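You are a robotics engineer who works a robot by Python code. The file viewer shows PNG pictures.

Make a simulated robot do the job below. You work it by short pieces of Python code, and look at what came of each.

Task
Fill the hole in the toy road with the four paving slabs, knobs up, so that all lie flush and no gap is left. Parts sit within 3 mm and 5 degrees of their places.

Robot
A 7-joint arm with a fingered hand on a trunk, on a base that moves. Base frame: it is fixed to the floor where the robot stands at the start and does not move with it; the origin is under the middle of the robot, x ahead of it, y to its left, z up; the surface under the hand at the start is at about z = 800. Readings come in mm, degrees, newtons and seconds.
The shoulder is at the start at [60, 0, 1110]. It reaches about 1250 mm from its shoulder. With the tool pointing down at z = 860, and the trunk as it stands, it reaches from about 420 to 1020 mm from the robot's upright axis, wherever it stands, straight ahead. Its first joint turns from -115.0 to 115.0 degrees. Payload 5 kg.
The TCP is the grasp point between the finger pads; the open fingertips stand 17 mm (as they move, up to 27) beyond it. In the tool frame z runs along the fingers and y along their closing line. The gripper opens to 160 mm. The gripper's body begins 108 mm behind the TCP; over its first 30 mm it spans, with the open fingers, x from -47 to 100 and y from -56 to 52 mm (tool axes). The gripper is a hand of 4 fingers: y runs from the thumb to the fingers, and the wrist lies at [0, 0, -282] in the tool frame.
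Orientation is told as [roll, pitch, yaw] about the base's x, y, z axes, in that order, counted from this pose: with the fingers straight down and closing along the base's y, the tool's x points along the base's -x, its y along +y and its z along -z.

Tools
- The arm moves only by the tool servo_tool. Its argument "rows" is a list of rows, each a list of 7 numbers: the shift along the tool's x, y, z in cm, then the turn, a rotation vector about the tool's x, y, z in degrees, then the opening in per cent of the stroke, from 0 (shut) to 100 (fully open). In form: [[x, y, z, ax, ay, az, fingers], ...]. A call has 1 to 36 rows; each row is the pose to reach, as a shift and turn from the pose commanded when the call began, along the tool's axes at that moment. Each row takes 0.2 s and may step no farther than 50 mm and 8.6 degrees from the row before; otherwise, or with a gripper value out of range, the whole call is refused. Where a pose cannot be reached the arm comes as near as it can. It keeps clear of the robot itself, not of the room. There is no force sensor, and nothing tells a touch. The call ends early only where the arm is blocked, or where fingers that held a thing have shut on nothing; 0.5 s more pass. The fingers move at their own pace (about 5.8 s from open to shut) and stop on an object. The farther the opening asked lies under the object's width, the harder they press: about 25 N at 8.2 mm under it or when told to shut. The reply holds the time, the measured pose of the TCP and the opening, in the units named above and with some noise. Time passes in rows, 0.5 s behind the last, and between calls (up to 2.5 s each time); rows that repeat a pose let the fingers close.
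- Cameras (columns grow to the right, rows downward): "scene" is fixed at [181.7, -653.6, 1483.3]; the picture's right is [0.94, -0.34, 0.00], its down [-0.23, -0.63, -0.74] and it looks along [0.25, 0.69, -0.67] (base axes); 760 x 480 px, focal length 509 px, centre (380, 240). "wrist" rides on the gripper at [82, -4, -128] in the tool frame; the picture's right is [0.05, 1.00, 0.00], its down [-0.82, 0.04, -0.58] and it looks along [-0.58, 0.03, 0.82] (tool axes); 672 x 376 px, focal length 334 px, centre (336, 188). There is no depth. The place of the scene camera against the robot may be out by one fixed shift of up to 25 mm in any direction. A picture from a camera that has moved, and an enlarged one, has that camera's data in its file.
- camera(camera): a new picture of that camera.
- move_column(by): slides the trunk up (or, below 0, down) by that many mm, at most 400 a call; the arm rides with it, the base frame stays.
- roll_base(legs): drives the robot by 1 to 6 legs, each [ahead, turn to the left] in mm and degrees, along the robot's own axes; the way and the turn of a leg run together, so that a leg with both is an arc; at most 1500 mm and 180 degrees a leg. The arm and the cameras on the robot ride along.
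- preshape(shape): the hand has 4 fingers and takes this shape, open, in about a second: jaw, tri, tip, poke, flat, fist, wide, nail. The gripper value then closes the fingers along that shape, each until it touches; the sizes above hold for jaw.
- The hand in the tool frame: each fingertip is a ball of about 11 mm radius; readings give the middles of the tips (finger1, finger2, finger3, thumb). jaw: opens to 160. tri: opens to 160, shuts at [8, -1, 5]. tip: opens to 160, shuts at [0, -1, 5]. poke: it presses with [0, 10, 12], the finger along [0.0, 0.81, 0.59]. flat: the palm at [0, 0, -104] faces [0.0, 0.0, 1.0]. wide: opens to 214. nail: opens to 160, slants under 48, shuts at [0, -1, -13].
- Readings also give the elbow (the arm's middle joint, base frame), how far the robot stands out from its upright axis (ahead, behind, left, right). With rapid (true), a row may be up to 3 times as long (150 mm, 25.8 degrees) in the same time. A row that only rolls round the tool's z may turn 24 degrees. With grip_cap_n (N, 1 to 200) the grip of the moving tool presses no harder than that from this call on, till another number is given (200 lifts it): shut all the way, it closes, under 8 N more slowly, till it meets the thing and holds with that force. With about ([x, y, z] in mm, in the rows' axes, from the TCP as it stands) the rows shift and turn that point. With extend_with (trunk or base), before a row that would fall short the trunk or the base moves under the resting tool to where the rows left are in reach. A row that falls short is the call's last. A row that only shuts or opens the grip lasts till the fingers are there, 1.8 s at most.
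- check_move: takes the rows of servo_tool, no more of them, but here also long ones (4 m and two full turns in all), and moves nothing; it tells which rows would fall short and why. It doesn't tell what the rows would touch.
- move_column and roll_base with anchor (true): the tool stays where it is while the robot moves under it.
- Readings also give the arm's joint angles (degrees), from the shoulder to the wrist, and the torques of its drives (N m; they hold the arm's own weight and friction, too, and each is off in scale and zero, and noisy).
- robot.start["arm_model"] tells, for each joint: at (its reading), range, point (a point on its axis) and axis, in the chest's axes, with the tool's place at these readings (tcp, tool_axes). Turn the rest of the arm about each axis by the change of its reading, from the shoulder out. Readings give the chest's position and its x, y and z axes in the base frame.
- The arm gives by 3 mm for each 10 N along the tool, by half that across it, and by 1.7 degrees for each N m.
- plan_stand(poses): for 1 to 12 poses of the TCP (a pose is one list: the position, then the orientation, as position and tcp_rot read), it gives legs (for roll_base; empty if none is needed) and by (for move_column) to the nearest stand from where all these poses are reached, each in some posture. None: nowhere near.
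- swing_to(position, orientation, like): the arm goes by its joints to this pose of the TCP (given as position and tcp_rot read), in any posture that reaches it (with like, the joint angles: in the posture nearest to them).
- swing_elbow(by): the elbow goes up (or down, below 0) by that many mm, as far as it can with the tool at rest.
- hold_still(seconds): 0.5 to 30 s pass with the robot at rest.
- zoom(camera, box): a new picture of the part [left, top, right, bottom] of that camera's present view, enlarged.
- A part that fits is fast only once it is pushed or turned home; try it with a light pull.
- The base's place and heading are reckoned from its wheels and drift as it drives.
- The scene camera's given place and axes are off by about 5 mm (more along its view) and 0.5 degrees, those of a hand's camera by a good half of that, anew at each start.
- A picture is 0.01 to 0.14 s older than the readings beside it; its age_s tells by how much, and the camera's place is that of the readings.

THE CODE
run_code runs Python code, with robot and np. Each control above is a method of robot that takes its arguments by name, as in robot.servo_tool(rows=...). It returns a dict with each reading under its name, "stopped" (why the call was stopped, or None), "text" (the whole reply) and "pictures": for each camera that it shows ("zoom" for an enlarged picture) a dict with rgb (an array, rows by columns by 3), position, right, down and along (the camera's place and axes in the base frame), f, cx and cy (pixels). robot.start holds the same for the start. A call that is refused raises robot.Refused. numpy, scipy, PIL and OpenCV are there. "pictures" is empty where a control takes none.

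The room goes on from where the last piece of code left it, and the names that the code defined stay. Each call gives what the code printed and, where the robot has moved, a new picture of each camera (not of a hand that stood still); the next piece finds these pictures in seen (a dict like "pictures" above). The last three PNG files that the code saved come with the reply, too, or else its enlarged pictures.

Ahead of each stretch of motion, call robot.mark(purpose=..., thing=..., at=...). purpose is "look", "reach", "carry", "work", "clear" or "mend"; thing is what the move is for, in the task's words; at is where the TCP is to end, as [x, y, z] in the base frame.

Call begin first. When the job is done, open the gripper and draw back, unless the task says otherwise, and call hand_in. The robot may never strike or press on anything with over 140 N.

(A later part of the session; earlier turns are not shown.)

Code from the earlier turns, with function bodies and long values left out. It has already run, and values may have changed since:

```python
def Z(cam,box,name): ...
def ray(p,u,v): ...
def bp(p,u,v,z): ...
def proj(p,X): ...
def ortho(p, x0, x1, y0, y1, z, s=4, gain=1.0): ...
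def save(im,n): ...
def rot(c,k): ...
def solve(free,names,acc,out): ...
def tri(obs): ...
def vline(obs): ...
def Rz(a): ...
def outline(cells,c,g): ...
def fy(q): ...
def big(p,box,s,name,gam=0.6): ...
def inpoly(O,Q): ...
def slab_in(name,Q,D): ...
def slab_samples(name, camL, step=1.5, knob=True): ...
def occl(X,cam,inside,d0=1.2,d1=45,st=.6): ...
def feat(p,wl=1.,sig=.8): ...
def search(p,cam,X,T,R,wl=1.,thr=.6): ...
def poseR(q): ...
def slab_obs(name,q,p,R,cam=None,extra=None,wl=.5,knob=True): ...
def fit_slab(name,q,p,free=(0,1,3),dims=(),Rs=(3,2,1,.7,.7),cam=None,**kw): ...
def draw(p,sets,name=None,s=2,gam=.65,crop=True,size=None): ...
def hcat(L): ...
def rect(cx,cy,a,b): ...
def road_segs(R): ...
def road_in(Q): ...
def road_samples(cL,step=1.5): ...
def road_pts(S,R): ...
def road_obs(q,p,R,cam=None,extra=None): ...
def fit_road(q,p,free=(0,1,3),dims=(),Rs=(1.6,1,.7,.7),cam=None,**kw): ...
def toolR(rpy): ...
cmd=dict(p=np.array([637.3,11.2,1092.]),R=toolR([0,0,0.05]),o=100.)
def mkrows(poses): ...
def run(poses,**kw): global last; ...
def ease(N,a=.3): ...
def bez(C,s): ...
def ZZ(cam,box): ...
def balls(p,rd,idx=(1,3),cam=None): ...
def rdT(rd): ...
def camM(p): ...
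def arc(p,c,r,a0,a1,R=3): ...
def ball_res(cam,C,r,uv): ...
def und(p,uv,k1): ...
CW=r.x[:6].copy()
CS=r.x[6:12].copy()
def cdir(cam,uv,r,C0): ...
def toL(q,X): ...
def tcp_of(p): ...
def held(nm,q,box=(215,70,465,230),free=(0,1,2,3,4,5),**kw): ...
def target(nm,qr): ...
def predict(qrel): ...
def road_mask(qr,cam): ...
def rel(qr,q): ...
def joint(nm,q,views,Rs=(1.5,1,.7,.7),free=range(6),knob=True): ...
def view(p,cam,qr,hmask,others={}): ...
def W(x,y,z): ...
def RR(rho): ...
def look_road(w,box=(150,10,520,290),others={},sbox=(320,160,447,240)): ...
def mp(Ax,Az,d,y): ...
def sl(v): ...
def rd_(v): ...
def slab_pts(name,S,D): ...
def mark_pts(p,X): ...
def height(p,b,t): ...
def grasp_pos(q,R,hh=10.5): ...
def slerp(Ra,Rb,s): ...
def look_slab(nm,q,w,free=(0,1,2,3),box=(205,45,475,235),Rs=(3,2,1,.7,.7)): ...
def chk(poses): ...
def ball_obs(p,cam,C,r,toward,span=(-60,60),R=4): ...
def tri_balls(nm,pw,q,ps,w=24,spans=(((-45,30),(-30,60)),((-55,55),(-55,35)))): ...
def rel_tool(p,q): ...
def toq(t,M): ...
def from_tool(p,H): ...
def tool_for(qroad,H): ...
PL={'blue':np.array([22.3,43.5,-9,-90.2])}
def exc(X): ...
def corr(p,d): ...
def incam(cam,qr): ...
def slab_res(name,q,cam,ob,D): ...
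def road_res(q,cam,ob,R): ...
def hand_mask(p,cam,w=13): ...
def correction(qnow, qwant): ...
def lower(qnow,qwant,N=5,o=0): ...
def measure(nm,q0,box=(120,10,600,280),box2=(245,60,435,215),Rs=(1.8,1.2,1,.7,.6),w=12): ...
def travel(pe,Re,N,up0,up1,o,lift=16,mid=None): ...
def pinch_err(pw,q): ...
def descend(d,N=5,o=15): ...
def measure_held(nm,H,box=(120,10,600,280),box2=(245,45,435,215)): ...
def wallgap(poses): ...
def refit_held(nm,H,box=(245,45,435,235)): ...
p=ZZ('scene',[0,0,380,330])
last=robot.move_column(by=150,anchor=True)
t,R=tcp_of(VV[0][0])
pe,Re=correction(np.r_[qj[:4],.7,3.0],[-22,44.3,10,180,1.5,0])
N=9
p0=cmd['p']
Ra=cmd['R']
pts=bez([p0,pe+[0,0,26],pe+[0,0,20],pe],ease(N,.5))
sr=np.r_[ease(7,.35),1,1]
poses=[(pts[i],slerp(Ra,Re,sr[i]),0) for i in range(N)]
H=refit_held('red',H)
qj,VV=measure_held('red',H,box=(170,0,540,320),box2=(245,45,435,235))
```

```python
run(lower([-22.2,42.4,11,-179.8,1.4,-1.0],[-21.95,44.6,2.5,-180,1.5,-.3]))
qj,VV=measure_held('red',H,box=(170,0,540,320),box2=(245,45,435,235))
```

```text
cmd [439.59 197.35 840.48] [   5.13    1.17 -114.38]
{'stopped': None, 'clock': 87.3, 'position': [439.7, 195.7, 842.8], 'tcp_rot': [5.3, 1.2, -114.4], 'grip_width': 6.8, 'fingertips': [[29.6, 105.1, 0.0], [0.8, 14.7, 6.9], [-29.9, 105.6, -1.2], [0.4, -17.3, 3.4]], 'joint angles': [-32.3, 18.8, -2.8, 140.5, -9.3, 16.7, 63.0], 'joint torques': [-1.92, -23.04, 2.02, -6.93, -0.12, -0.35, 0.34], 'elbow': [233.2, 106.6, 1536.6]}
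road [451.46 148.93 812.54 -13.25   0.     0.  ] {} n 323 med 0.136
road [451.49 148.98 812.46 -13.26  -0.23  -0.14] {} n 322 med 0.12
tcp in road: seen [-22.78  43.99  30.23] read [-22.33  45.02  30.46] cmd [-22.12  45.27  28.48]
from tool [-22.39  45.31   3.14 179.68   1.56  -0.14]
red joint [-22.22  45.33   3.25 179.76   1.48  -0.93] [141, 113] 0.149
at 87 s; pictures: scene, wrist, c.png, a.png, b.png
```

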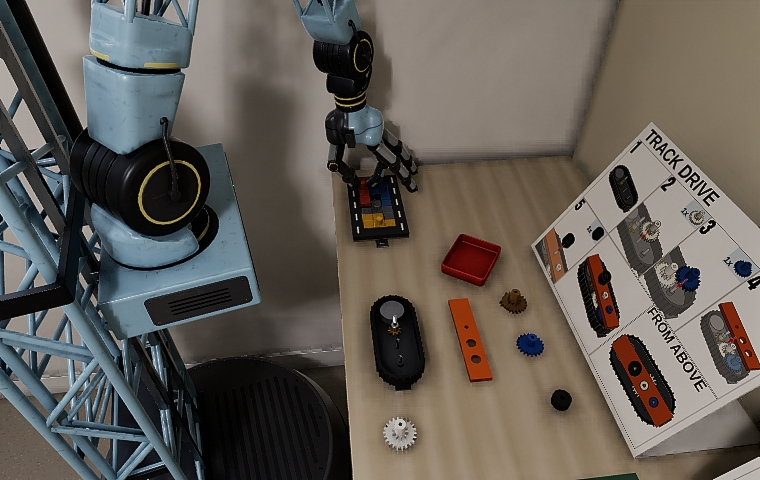

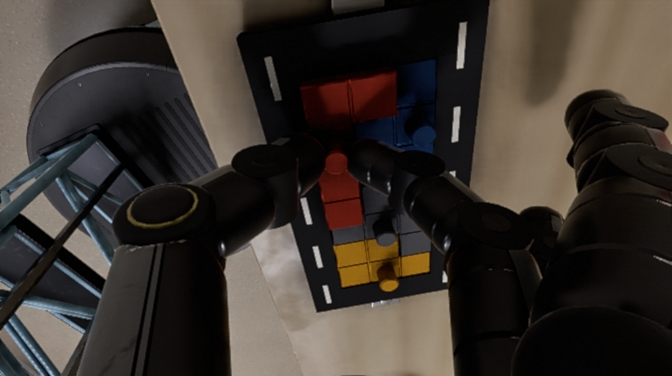

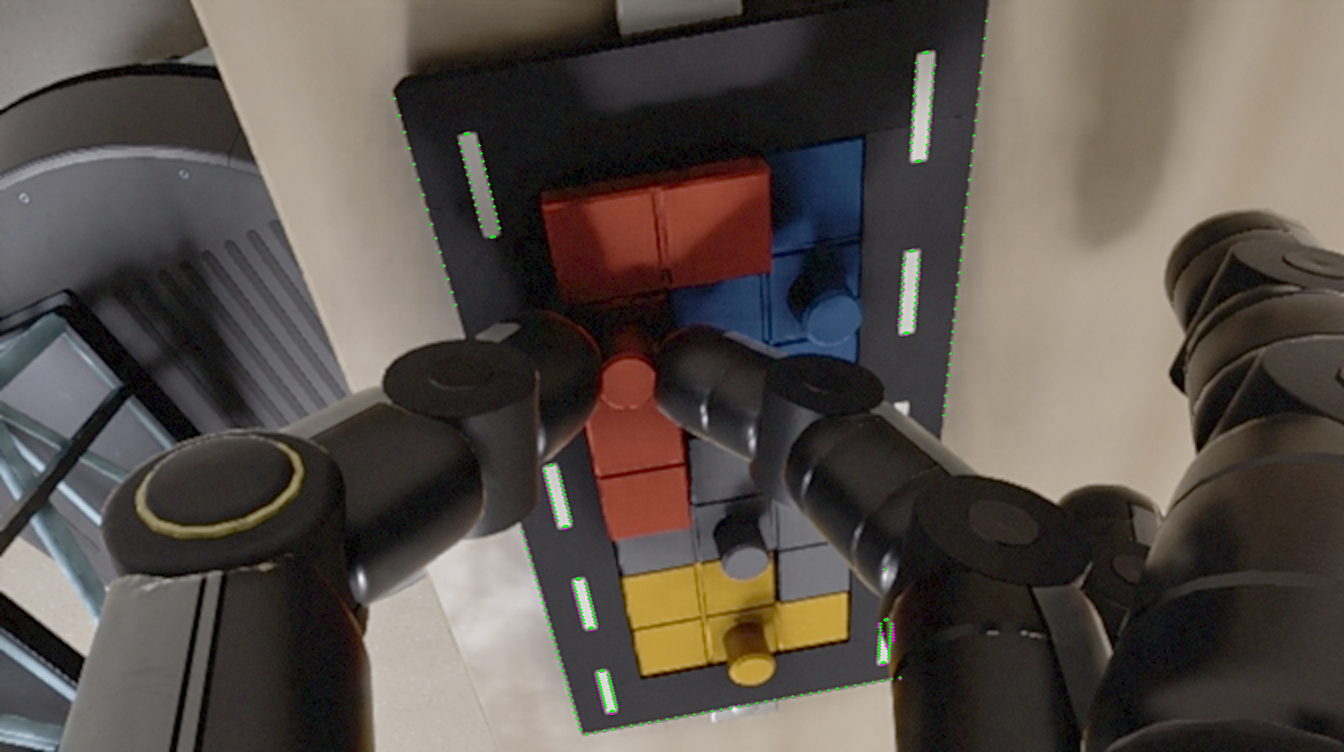

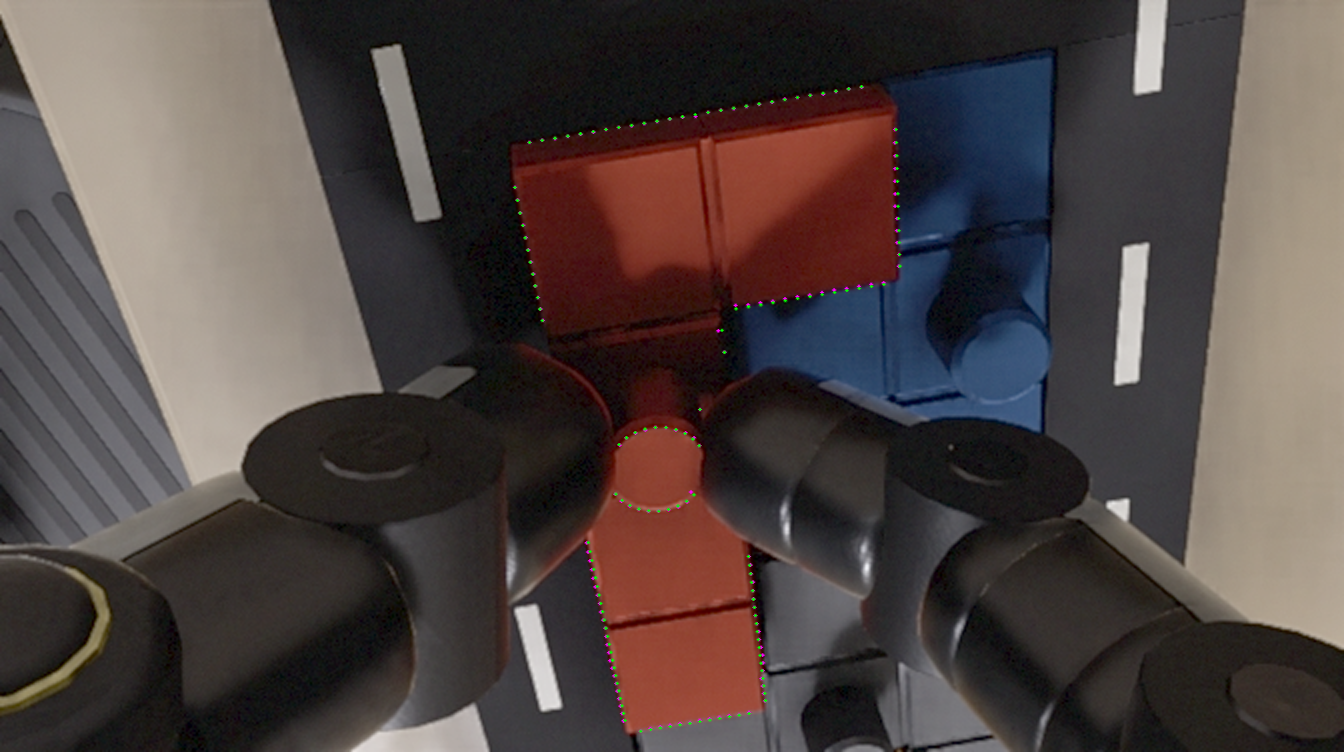

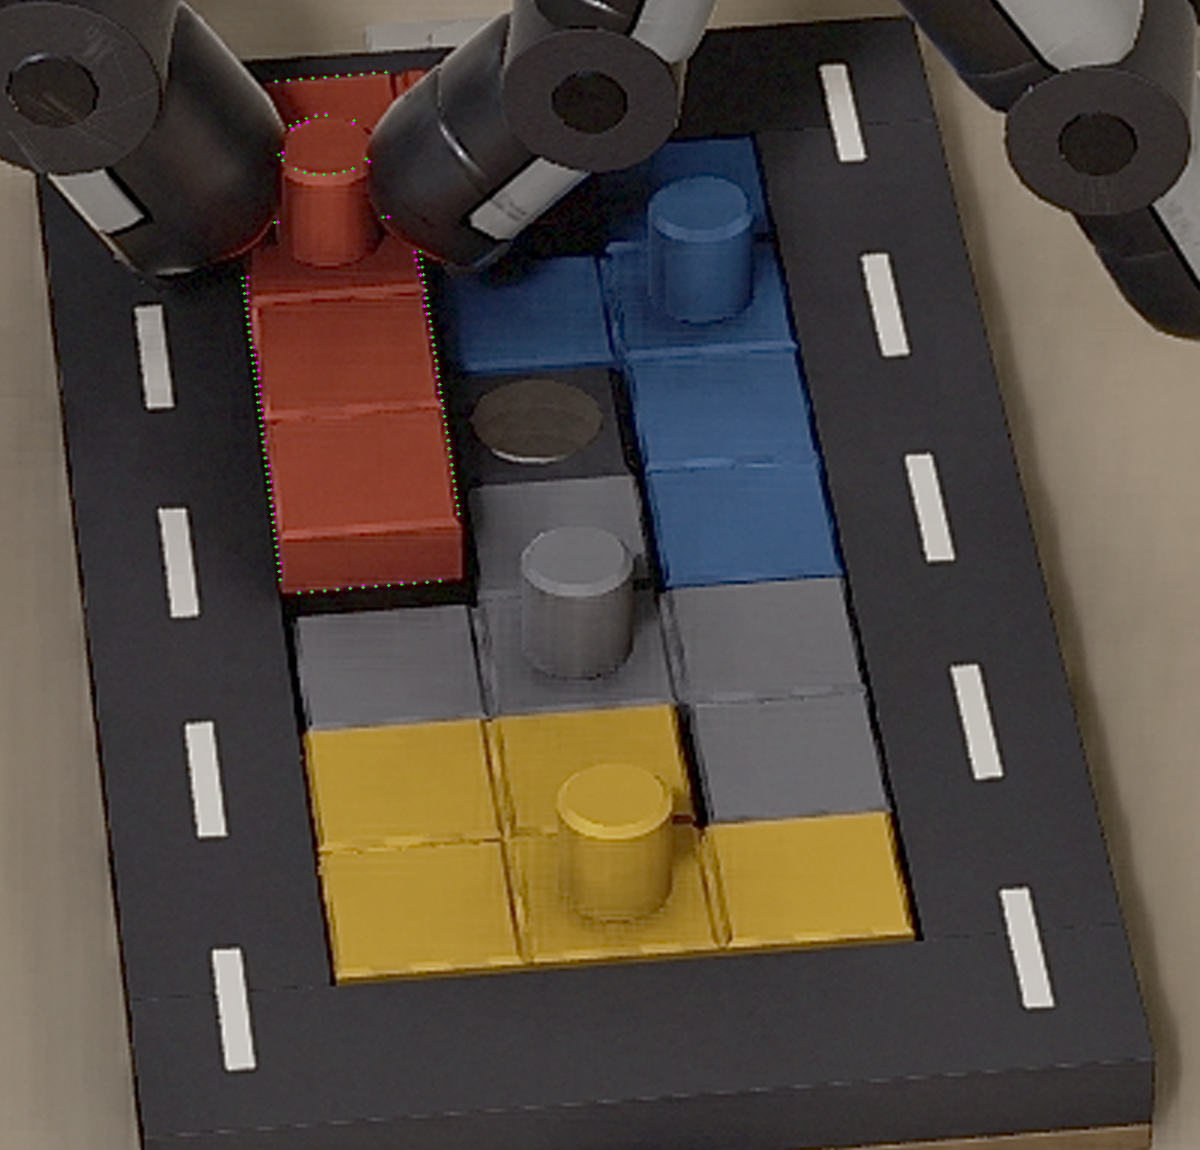

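```python
q0=np.array([-22.28,45.32,3.2,179.73,1.5,-.5])
run([(*correction(q0,[-21.9,y,z,180,1.5,-.5]),0) for y,z in[(45.1,2.7),(44.9,1.7),(44.7,.8),(44.4,.35),(44.15,.2)]])
qj,VV=measure_held('red',H,box=(170,0,540,320),box2=(245,45,435,235))
```

```text
cmd [439.68 196.13 837.48] [   5.14    1.17 -114.11]
{'stopped': None, 'clock': 88.7, 'position': [438.7, 194.6, 839.3], 'tcp_rot': [5.4, 1.3, -114.0], 'grip_width': 6.8, 'fingertips': [[29.6, 105.1, 0.0], [0.8, 14.7, 6.9], [-29.9, 105.6, -1.2], [0.4, -17.3, 3.4]], 'joint angles': [-32.1, 19.3, -2.8, 140.6, -9.4, 16.1, 62.5], 'joint torques': [-1.96, -23.11, 1.8, -6.84, -0.2, -0.36, 0.32], 'elbow': [236.6, 106.0, 1537.1]}
road [451.06 148.76 812.87 -13.37   0.     0.  ] {} n 315 med 0.12
road [451.19 149.29 812.91 -13.37  -0.3   -0.06] {} n 323 med 0.1
tcp in road: seen [-22.75  42.91  26.83] read [-22.53  44.25  27.49] cmd [-21.74  44.11  25.48]
from tool [ -22.35   44.23   -0.25 -179.81    1.55   -0.15]
red joint [ -22.2    44.21   -0.3  -179.71    1.62   -0.73] [140, 105] 0.148
at 89 s; pictures: scene, wrist, c.png, a.png, b.png
```

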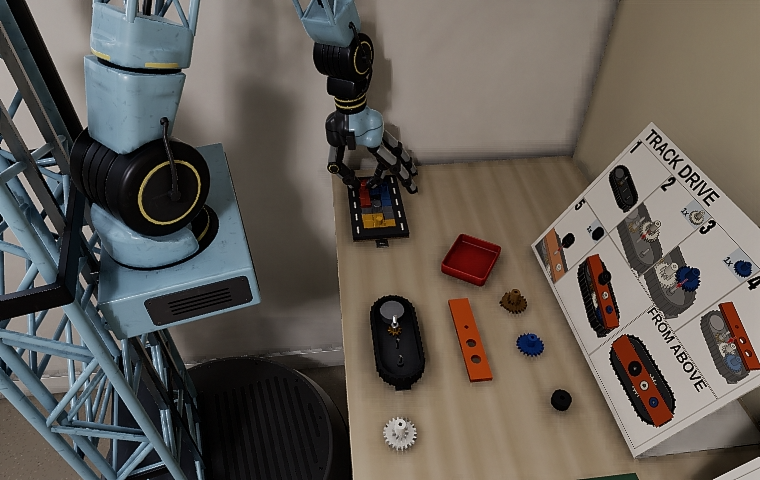

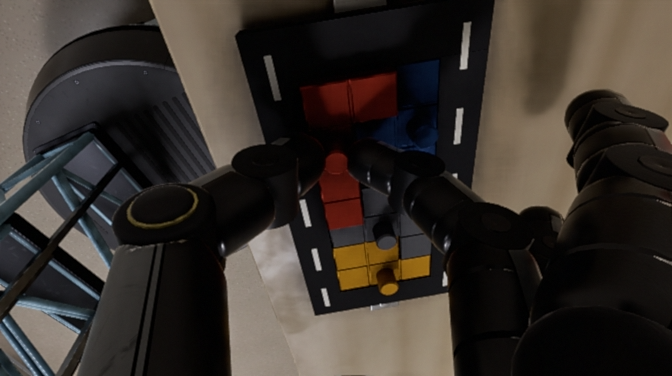

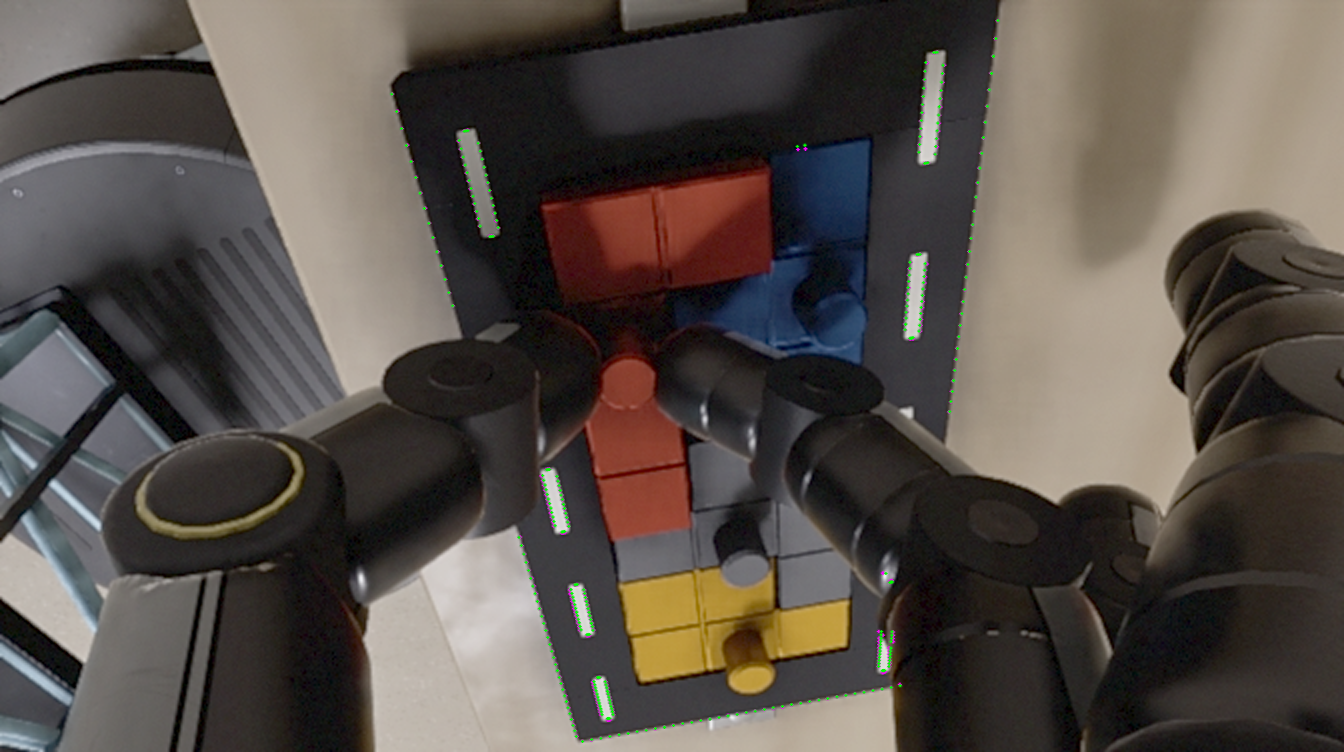

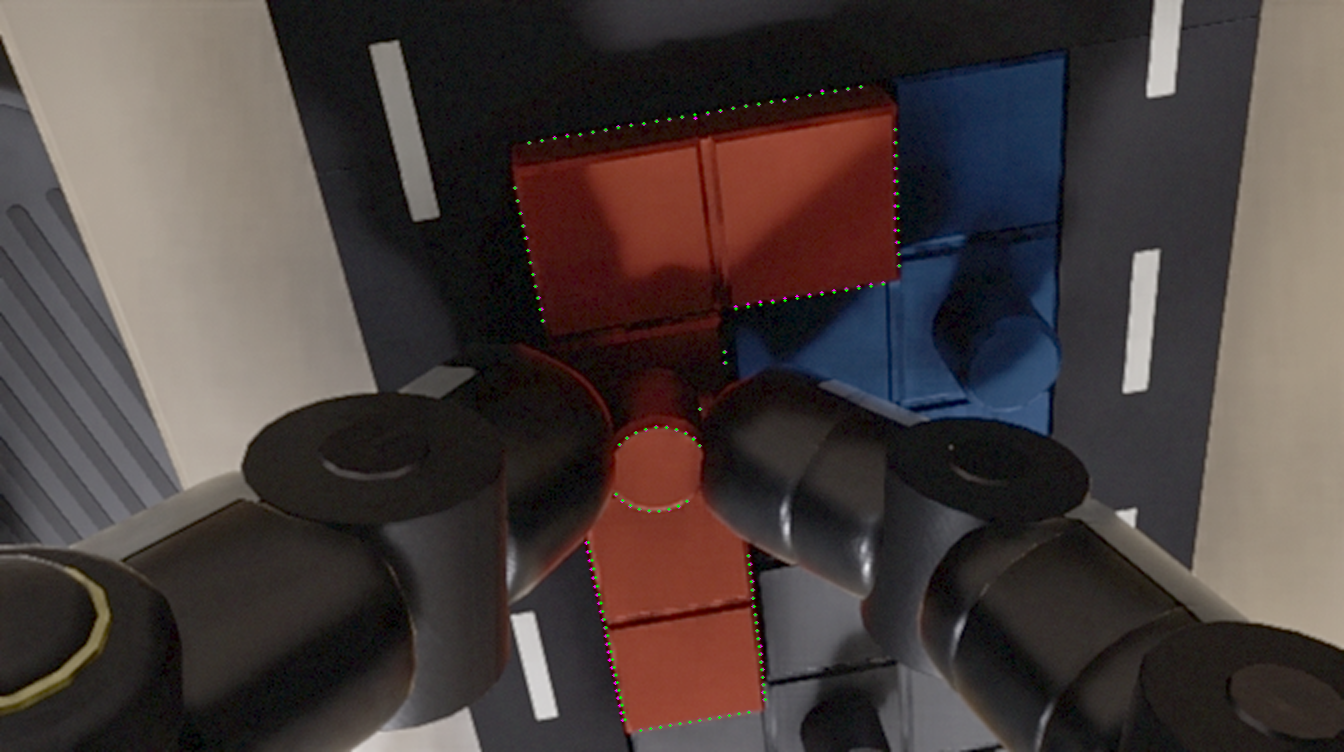

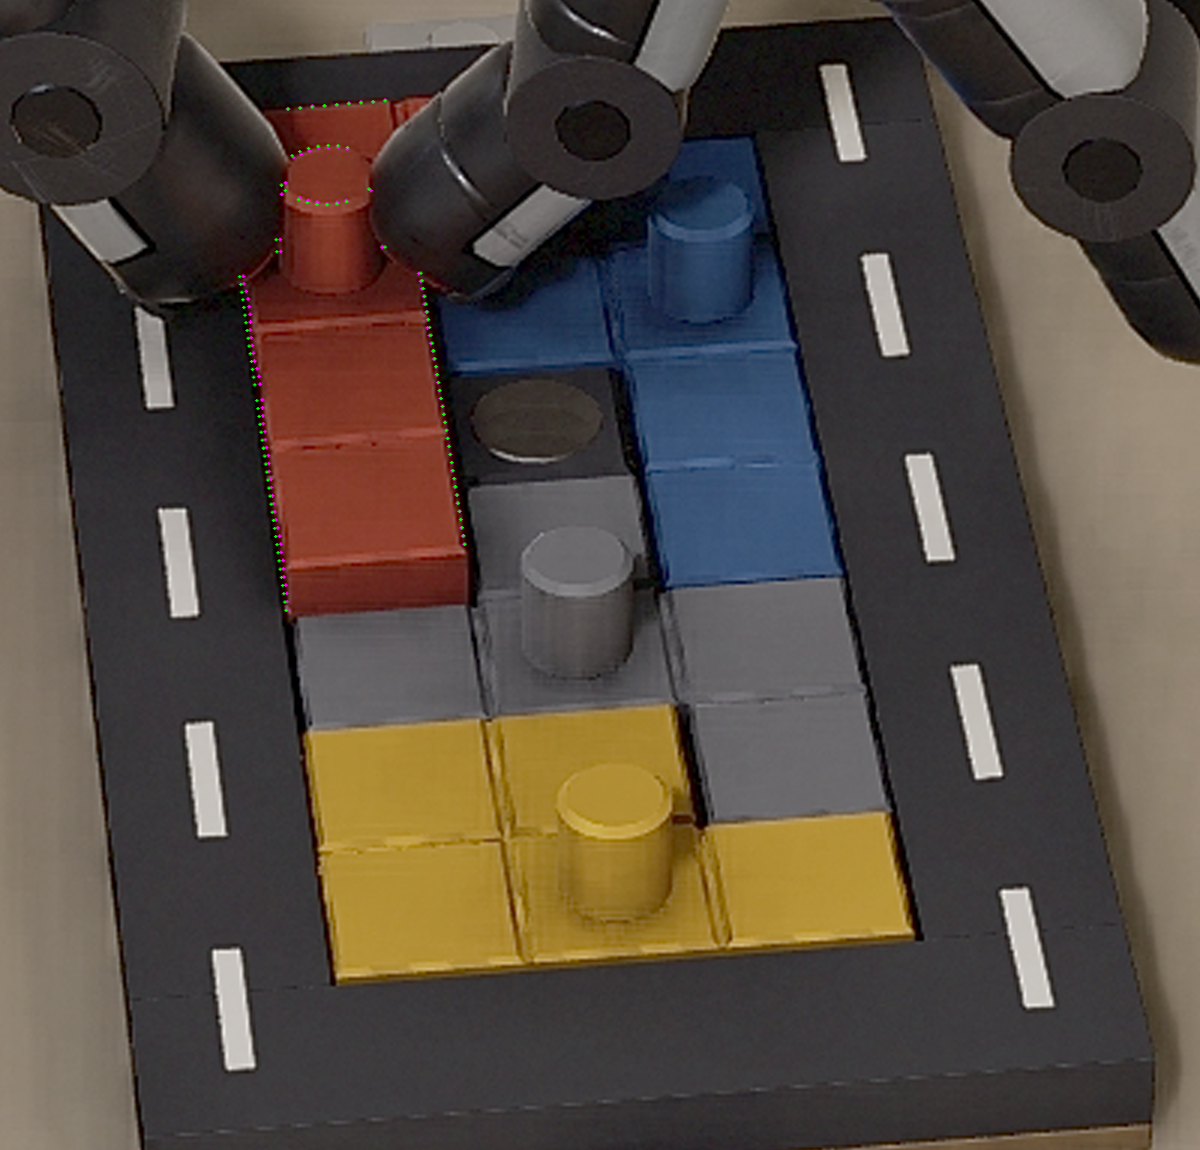

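```python
q0=np.array([-22.25,44.22,-.3,-179.76,1.58,-.5])
run([(*correction(q0,[-21.95,y,z,-179.95,a,-.5]),0) for y,z,a in[(43.95,-.4,1.58),(43.85,-1.,1.5),(43.85,-2.1,1.2),(43.9,-3.4,.8),(43.9,-4.5,.5),(43.9,-5,.4)]])
qj,VV=measure_held('red',H,box=(170,0,540,320),box2=(245,45,435,235))
```

```text
cmd [440.03 196.26 832.77] [   5.36    0.01 -114.3 ]
{'stopped': None, 'clock': 90.1, 'position': [438.1, 194.3, 835.2], 'tcp_rot': [5.3, 0.4, -114.4], 'grip_width': 6.7, 'fingertips': [[29.6, 105.1, 0.0], [0.8, 14.7, 6.9], [-29.9, 105.6, -1.2], [0.4, -17.3, 3.4]], 'joint angles': [-33.5, 20.1, -3.9, 140.1, -10.0, 16.7, 63.9], 'joint torques': [-0.88, -23.63, 2.14, -5.49, -0.12, 0.13, 0.2], 'elbow': [241.0, 113.3, 1534.0]}
road [451.39 149.26 812.27 -13.38   0.     0.  ] {} n 315 med 0.128
road [451.39 149.3  812.21 -13.38  -0.24  -0.19] {} n 317 med 0.112
tcp in road: seen [-22.39  43.11  22.56] read [-22.01  44.44  22.53] cmd [-21.44  44.31  20.77]
from tool [-22.1   43.94  -4.55 179.65   0.52   0.09]
red joint [-21.96  44.2   -4.22 179.69   0.69  -0.11] [113, 90] 0.145
at 90 s; pictures: scene, wrist, c.png, a.png, b.png
```

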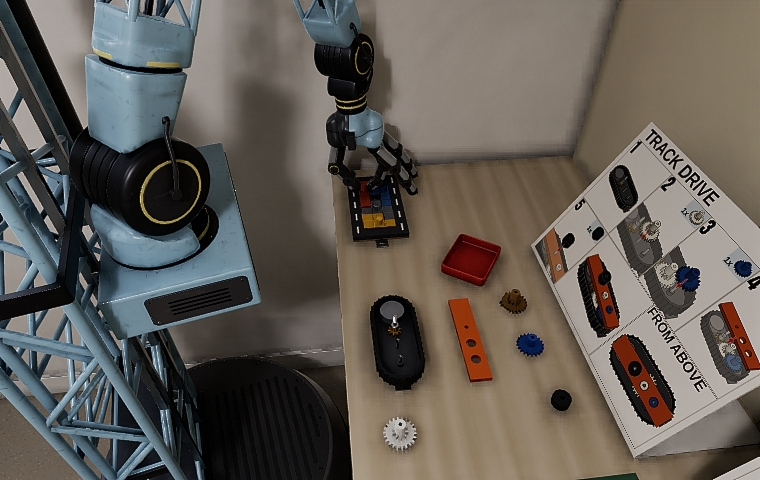

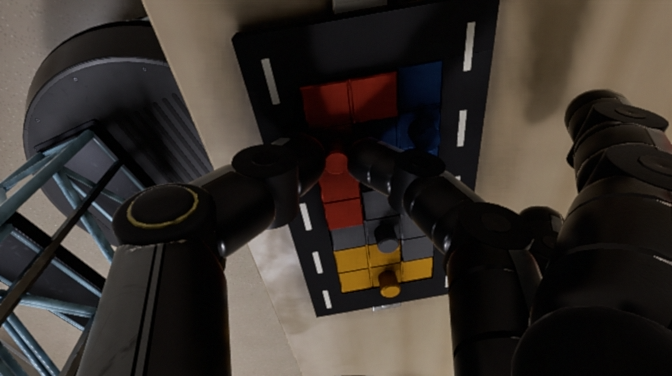

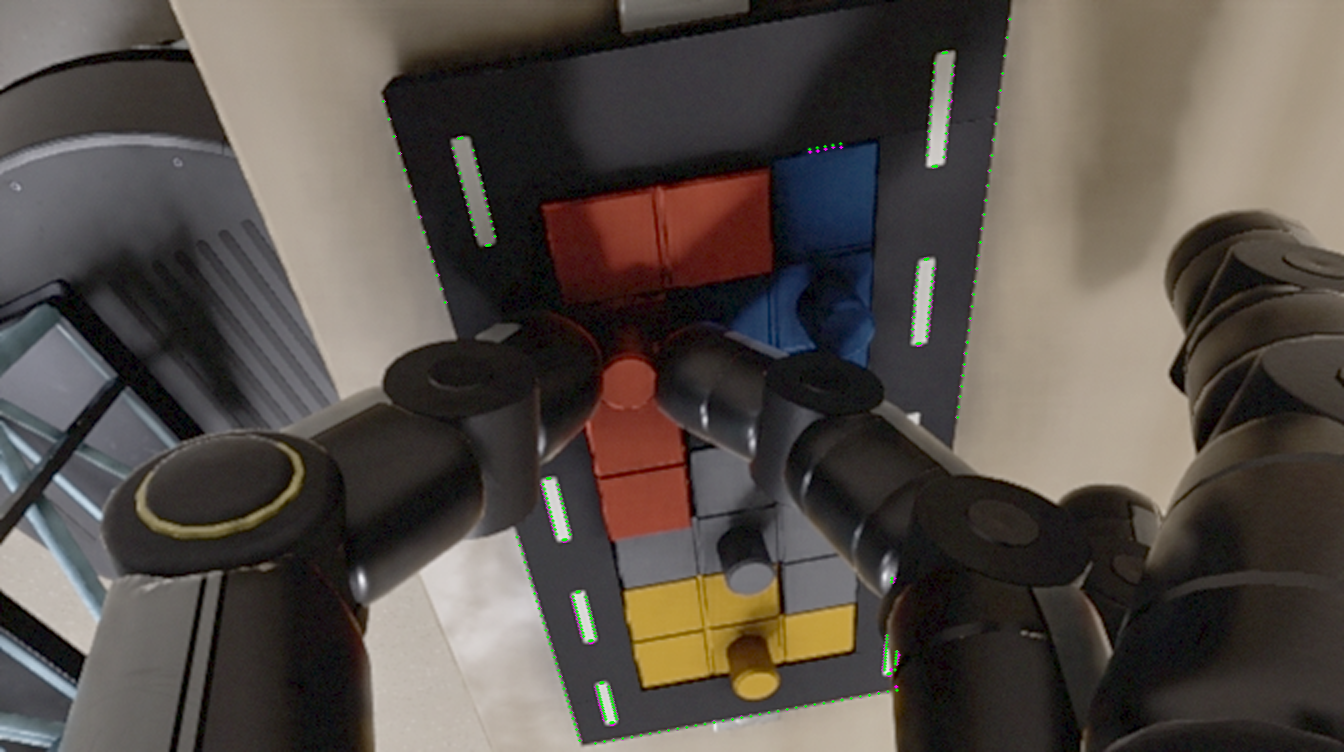

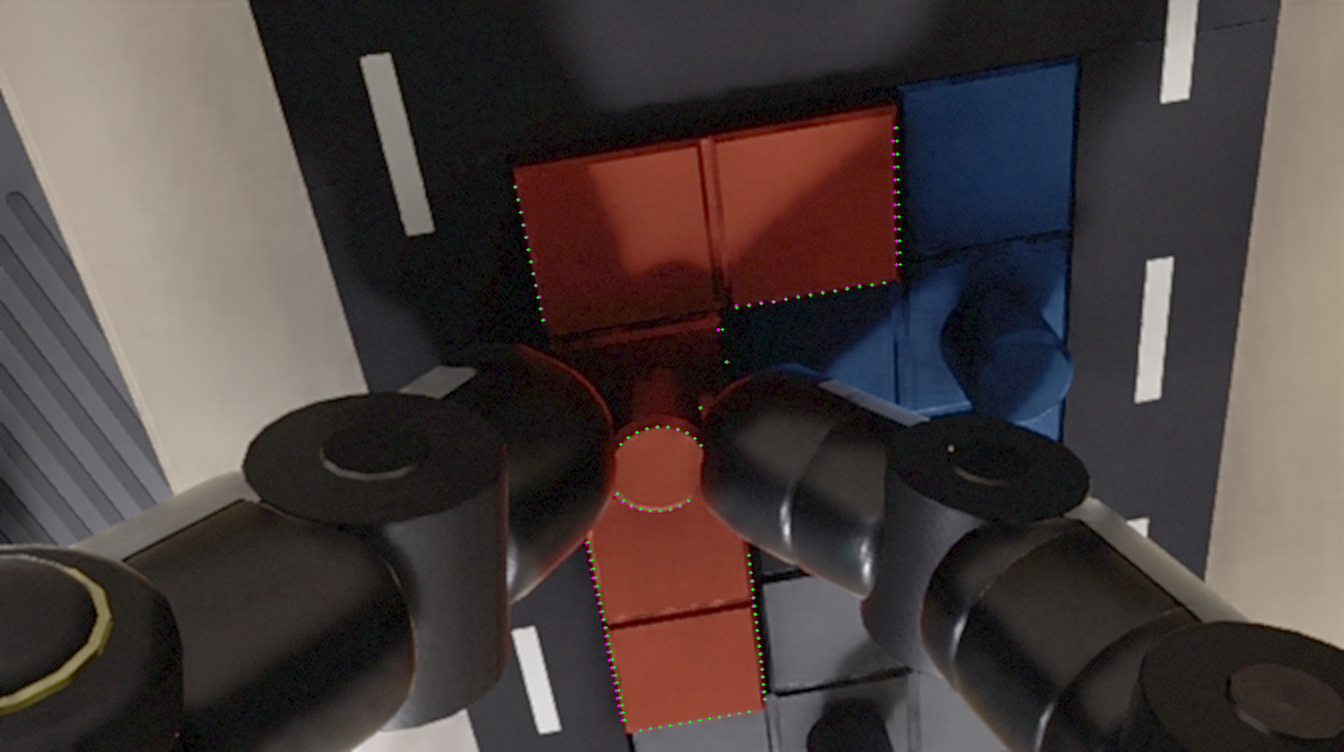

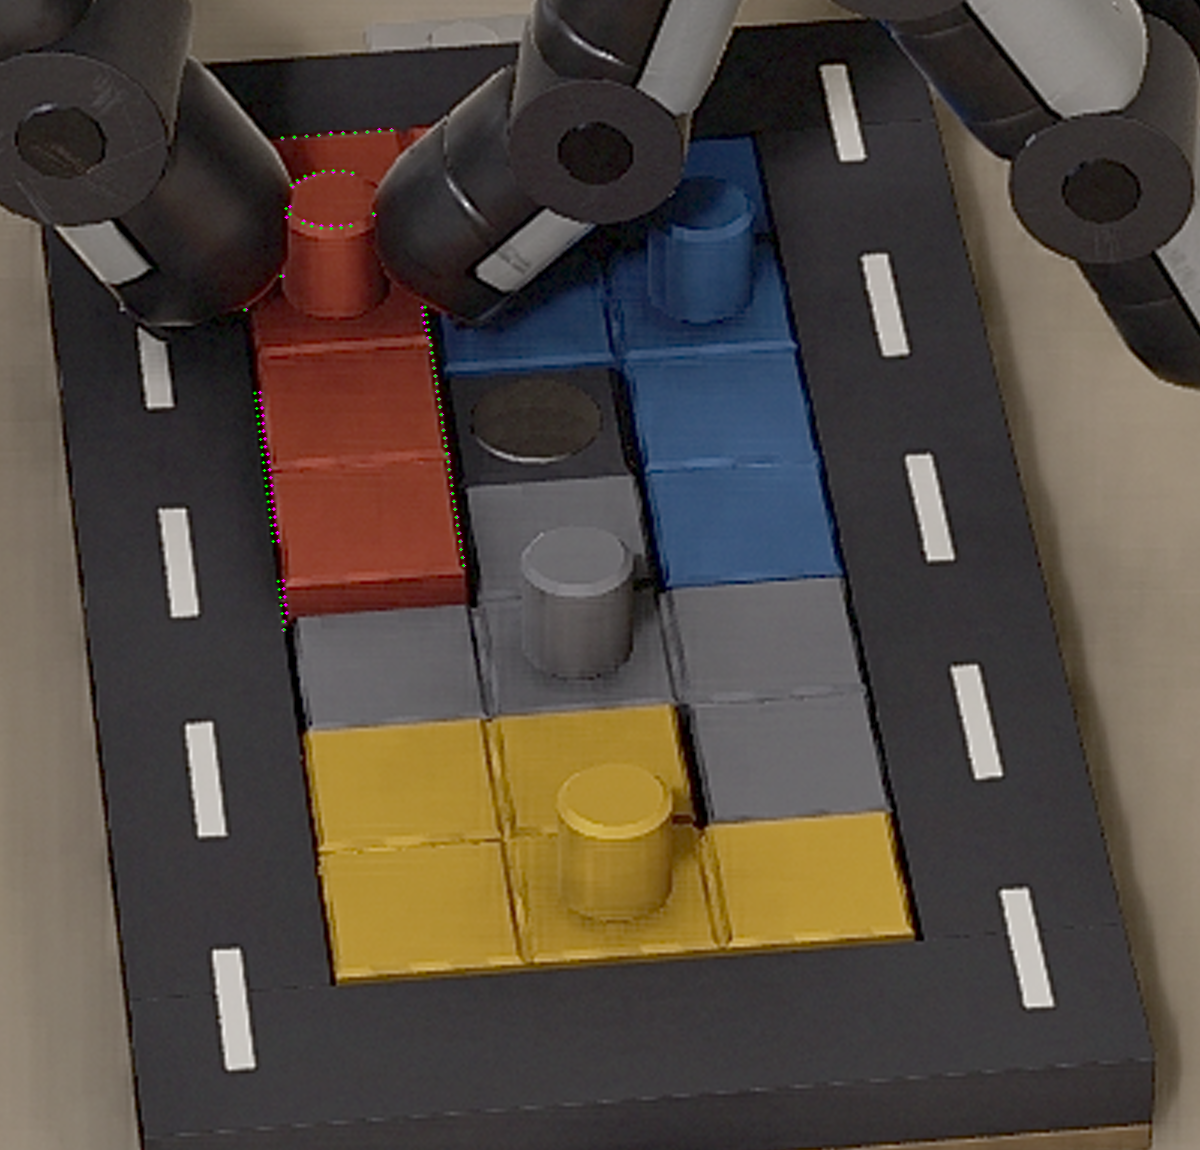

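```python
robot.mark(purpose='clear',thing='red paving slab',at=[500,110,960])
run([(cmd['p'],cmd['R'],13)])
qj,VV=measure('red',[-22,44,-9,180],w=21,Rs=(1.2,1,.7),box=(170,0,540,320),box2=(245,45,435,235))
```

```text
cmd [440.03 196.26 832.77] [   5.36    0.01 -114.3 ]
{'stopped': None, 'clock': 91.6, 'position': [438.0, 194.2, 835.5], 'tcp_rot': [5.3, 0.3, -114.5], 'grip_width': 24.7, 'fingertips': [[30.4, 122.7, -12.6], [0.0, 21.5, 7.0], [-30.1, 124.7, -14.0], [0.2, -25.4, 4.3]], 'joint angles': [-33.4, 20.1, -3.8, 140.1, -10.0, 16.8, 63.8], 'joint torques': [-1.27, -23.26, 2.51, -5.95, -0.06, -0.06, 0.24], 'elbow': [238.5, 112.1, 1533.8]}
road [451.41 149.23 812.51 -13.37   0.     0.  ] {} n 354 med 0.138
road [451.41 149.26 812.37 -13.39  -0.27  -0.21] {} n 348 med 0.108
tcp in road: seen [-22.46  42.92  22.74] read [-22.05  44.22  22.84] cmd [-21.44  44.31  20.77]
red joint [-21.18  44.16  -8.5  178.59  -0.32  -0.66] [158, 114] 0.142
at 92 s; pictures: scene, wrist, a.png, b.png
```

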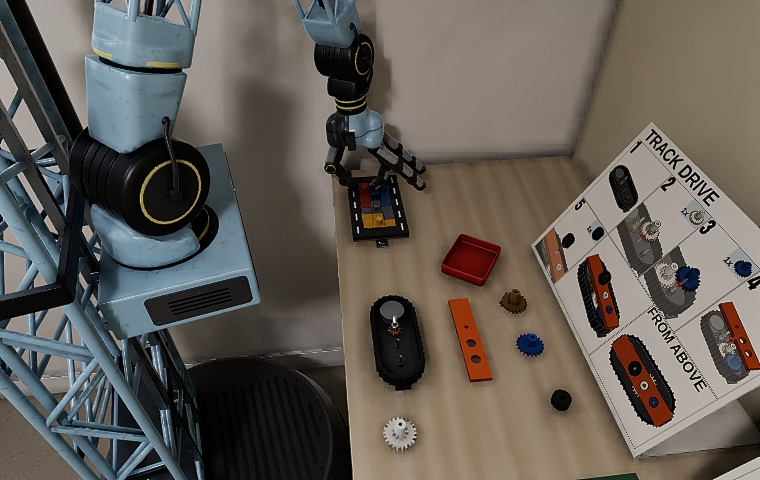

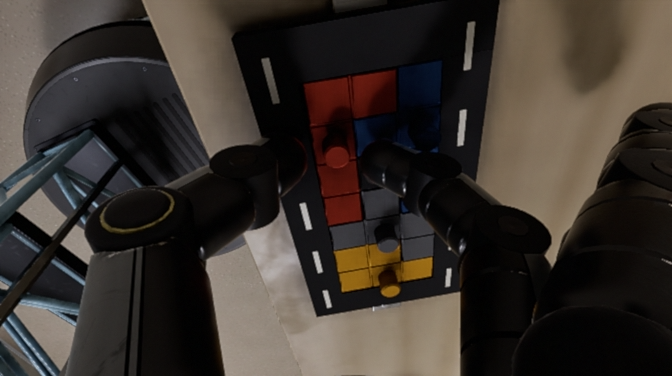

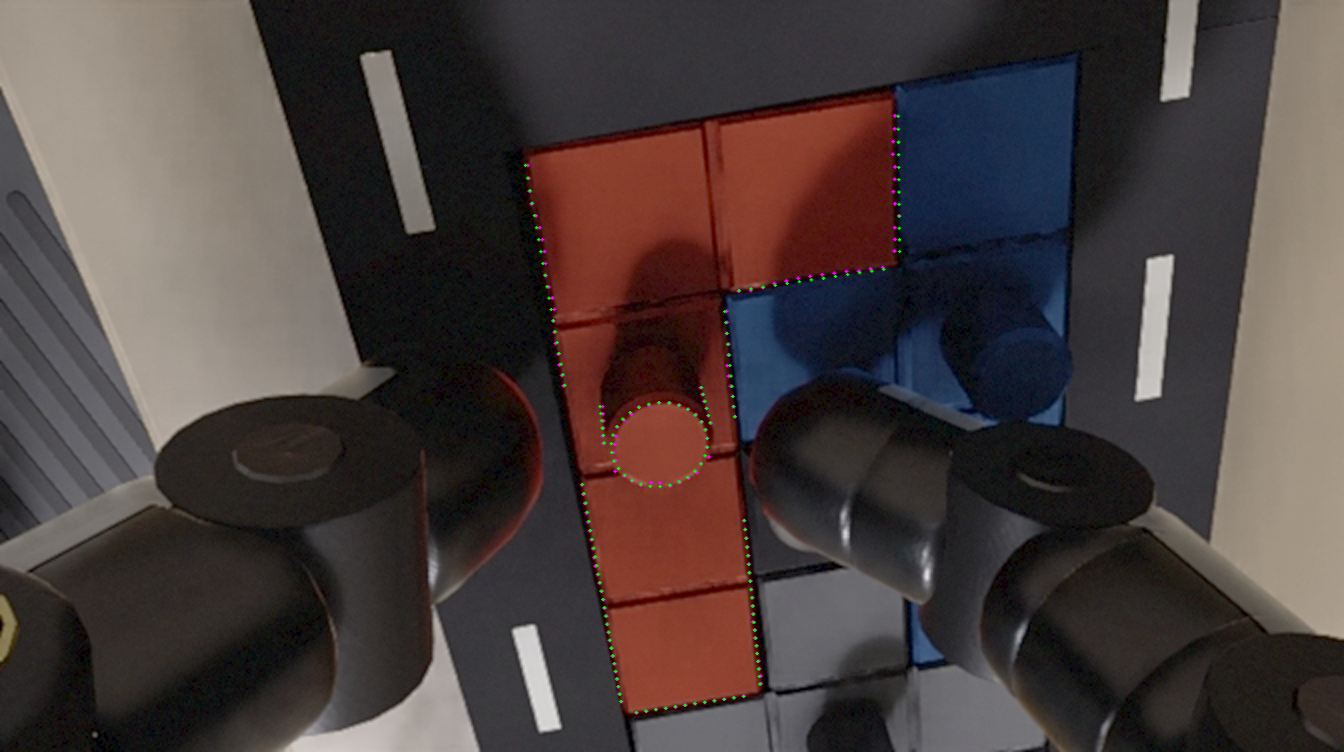

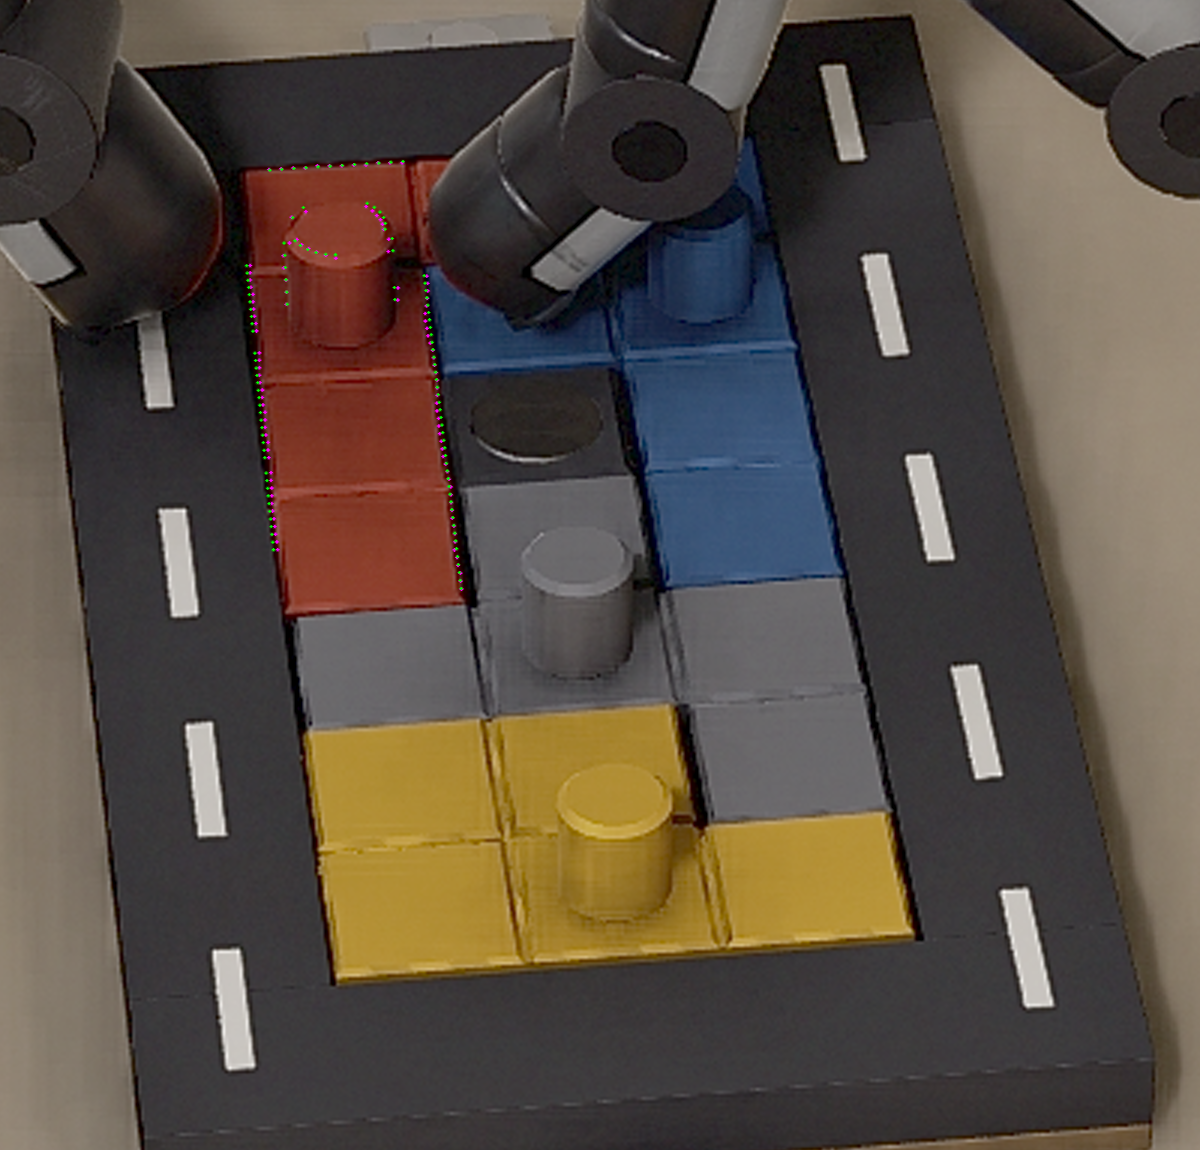

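```python
pe=np.array([545.,150,970]);robot.mark(purpose='clear',thing='red paving slab',at=pe.tolist())
poses=travel(pe,toolR([0,0,-114]),12,60,-10,13)
poses=[(p,R,13 if i<2 else min(100,13+15*(i-1))) for i,(p,R,o) in enumerate(poses)];chk(poses);print(wallgap(poses));assert wallgap(poses)>12
run(poses)
ps=ZZ('scene',(320,160,447,240));cs=corr(ps,CS);save(draw(ps,[],s=3,crop=False,gam=.6)[220:1440,450:1650],'b.png')
uv=proj(corr(last['pictures']['wrist'],CW),np.array([W(x,y,0) for x in(-60,60) for y in(-104,104)])) if 'wrist' in last['pictures'] else None
print(uv)
pw=ZZ('wrist',(90,0,410,210));cw=corr(pw,CW);draw(pw,[],'a.png',crop=False,gam=.6);PL['red']=qj
```

```text
every row is in reach
fingertips at the last pose, as now bent (base frame): [[669.0, 126.0, 985.0], [563.0, 140.0, 966.0], [645.0, 71.0, 986.0], [520.0, 159.0, 968.0]]
13.1
cmd [545. 150. 970.] [  -0.   -0. -114.]
{'stopped': None, 'clock': 95.0, 'position': [543.9, 148.5, 971.0], 'tcp_rot': [0.2, 0.3, -113.9], 'grip_width': 149.3, 'fingertips': [[30.0, 125.1, -14.3], [-0.2, 88.2, 6.3], [-29.4, 124.0, -14.0], [0.4, -89.5, 5.3]], 'joint angles': [-16.6, 13.1, 0.6, 123.2, -0.1, 43.3, 41.1], 'joint torques': [-1.91, -24.45, 2.36, -11.21, -0.22, -0.24, 0.32], 'elbow': [208.5, 41.9, 1558.1]}
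None
at 95 s; pictures: scene, wrist, b.png, a.png
```

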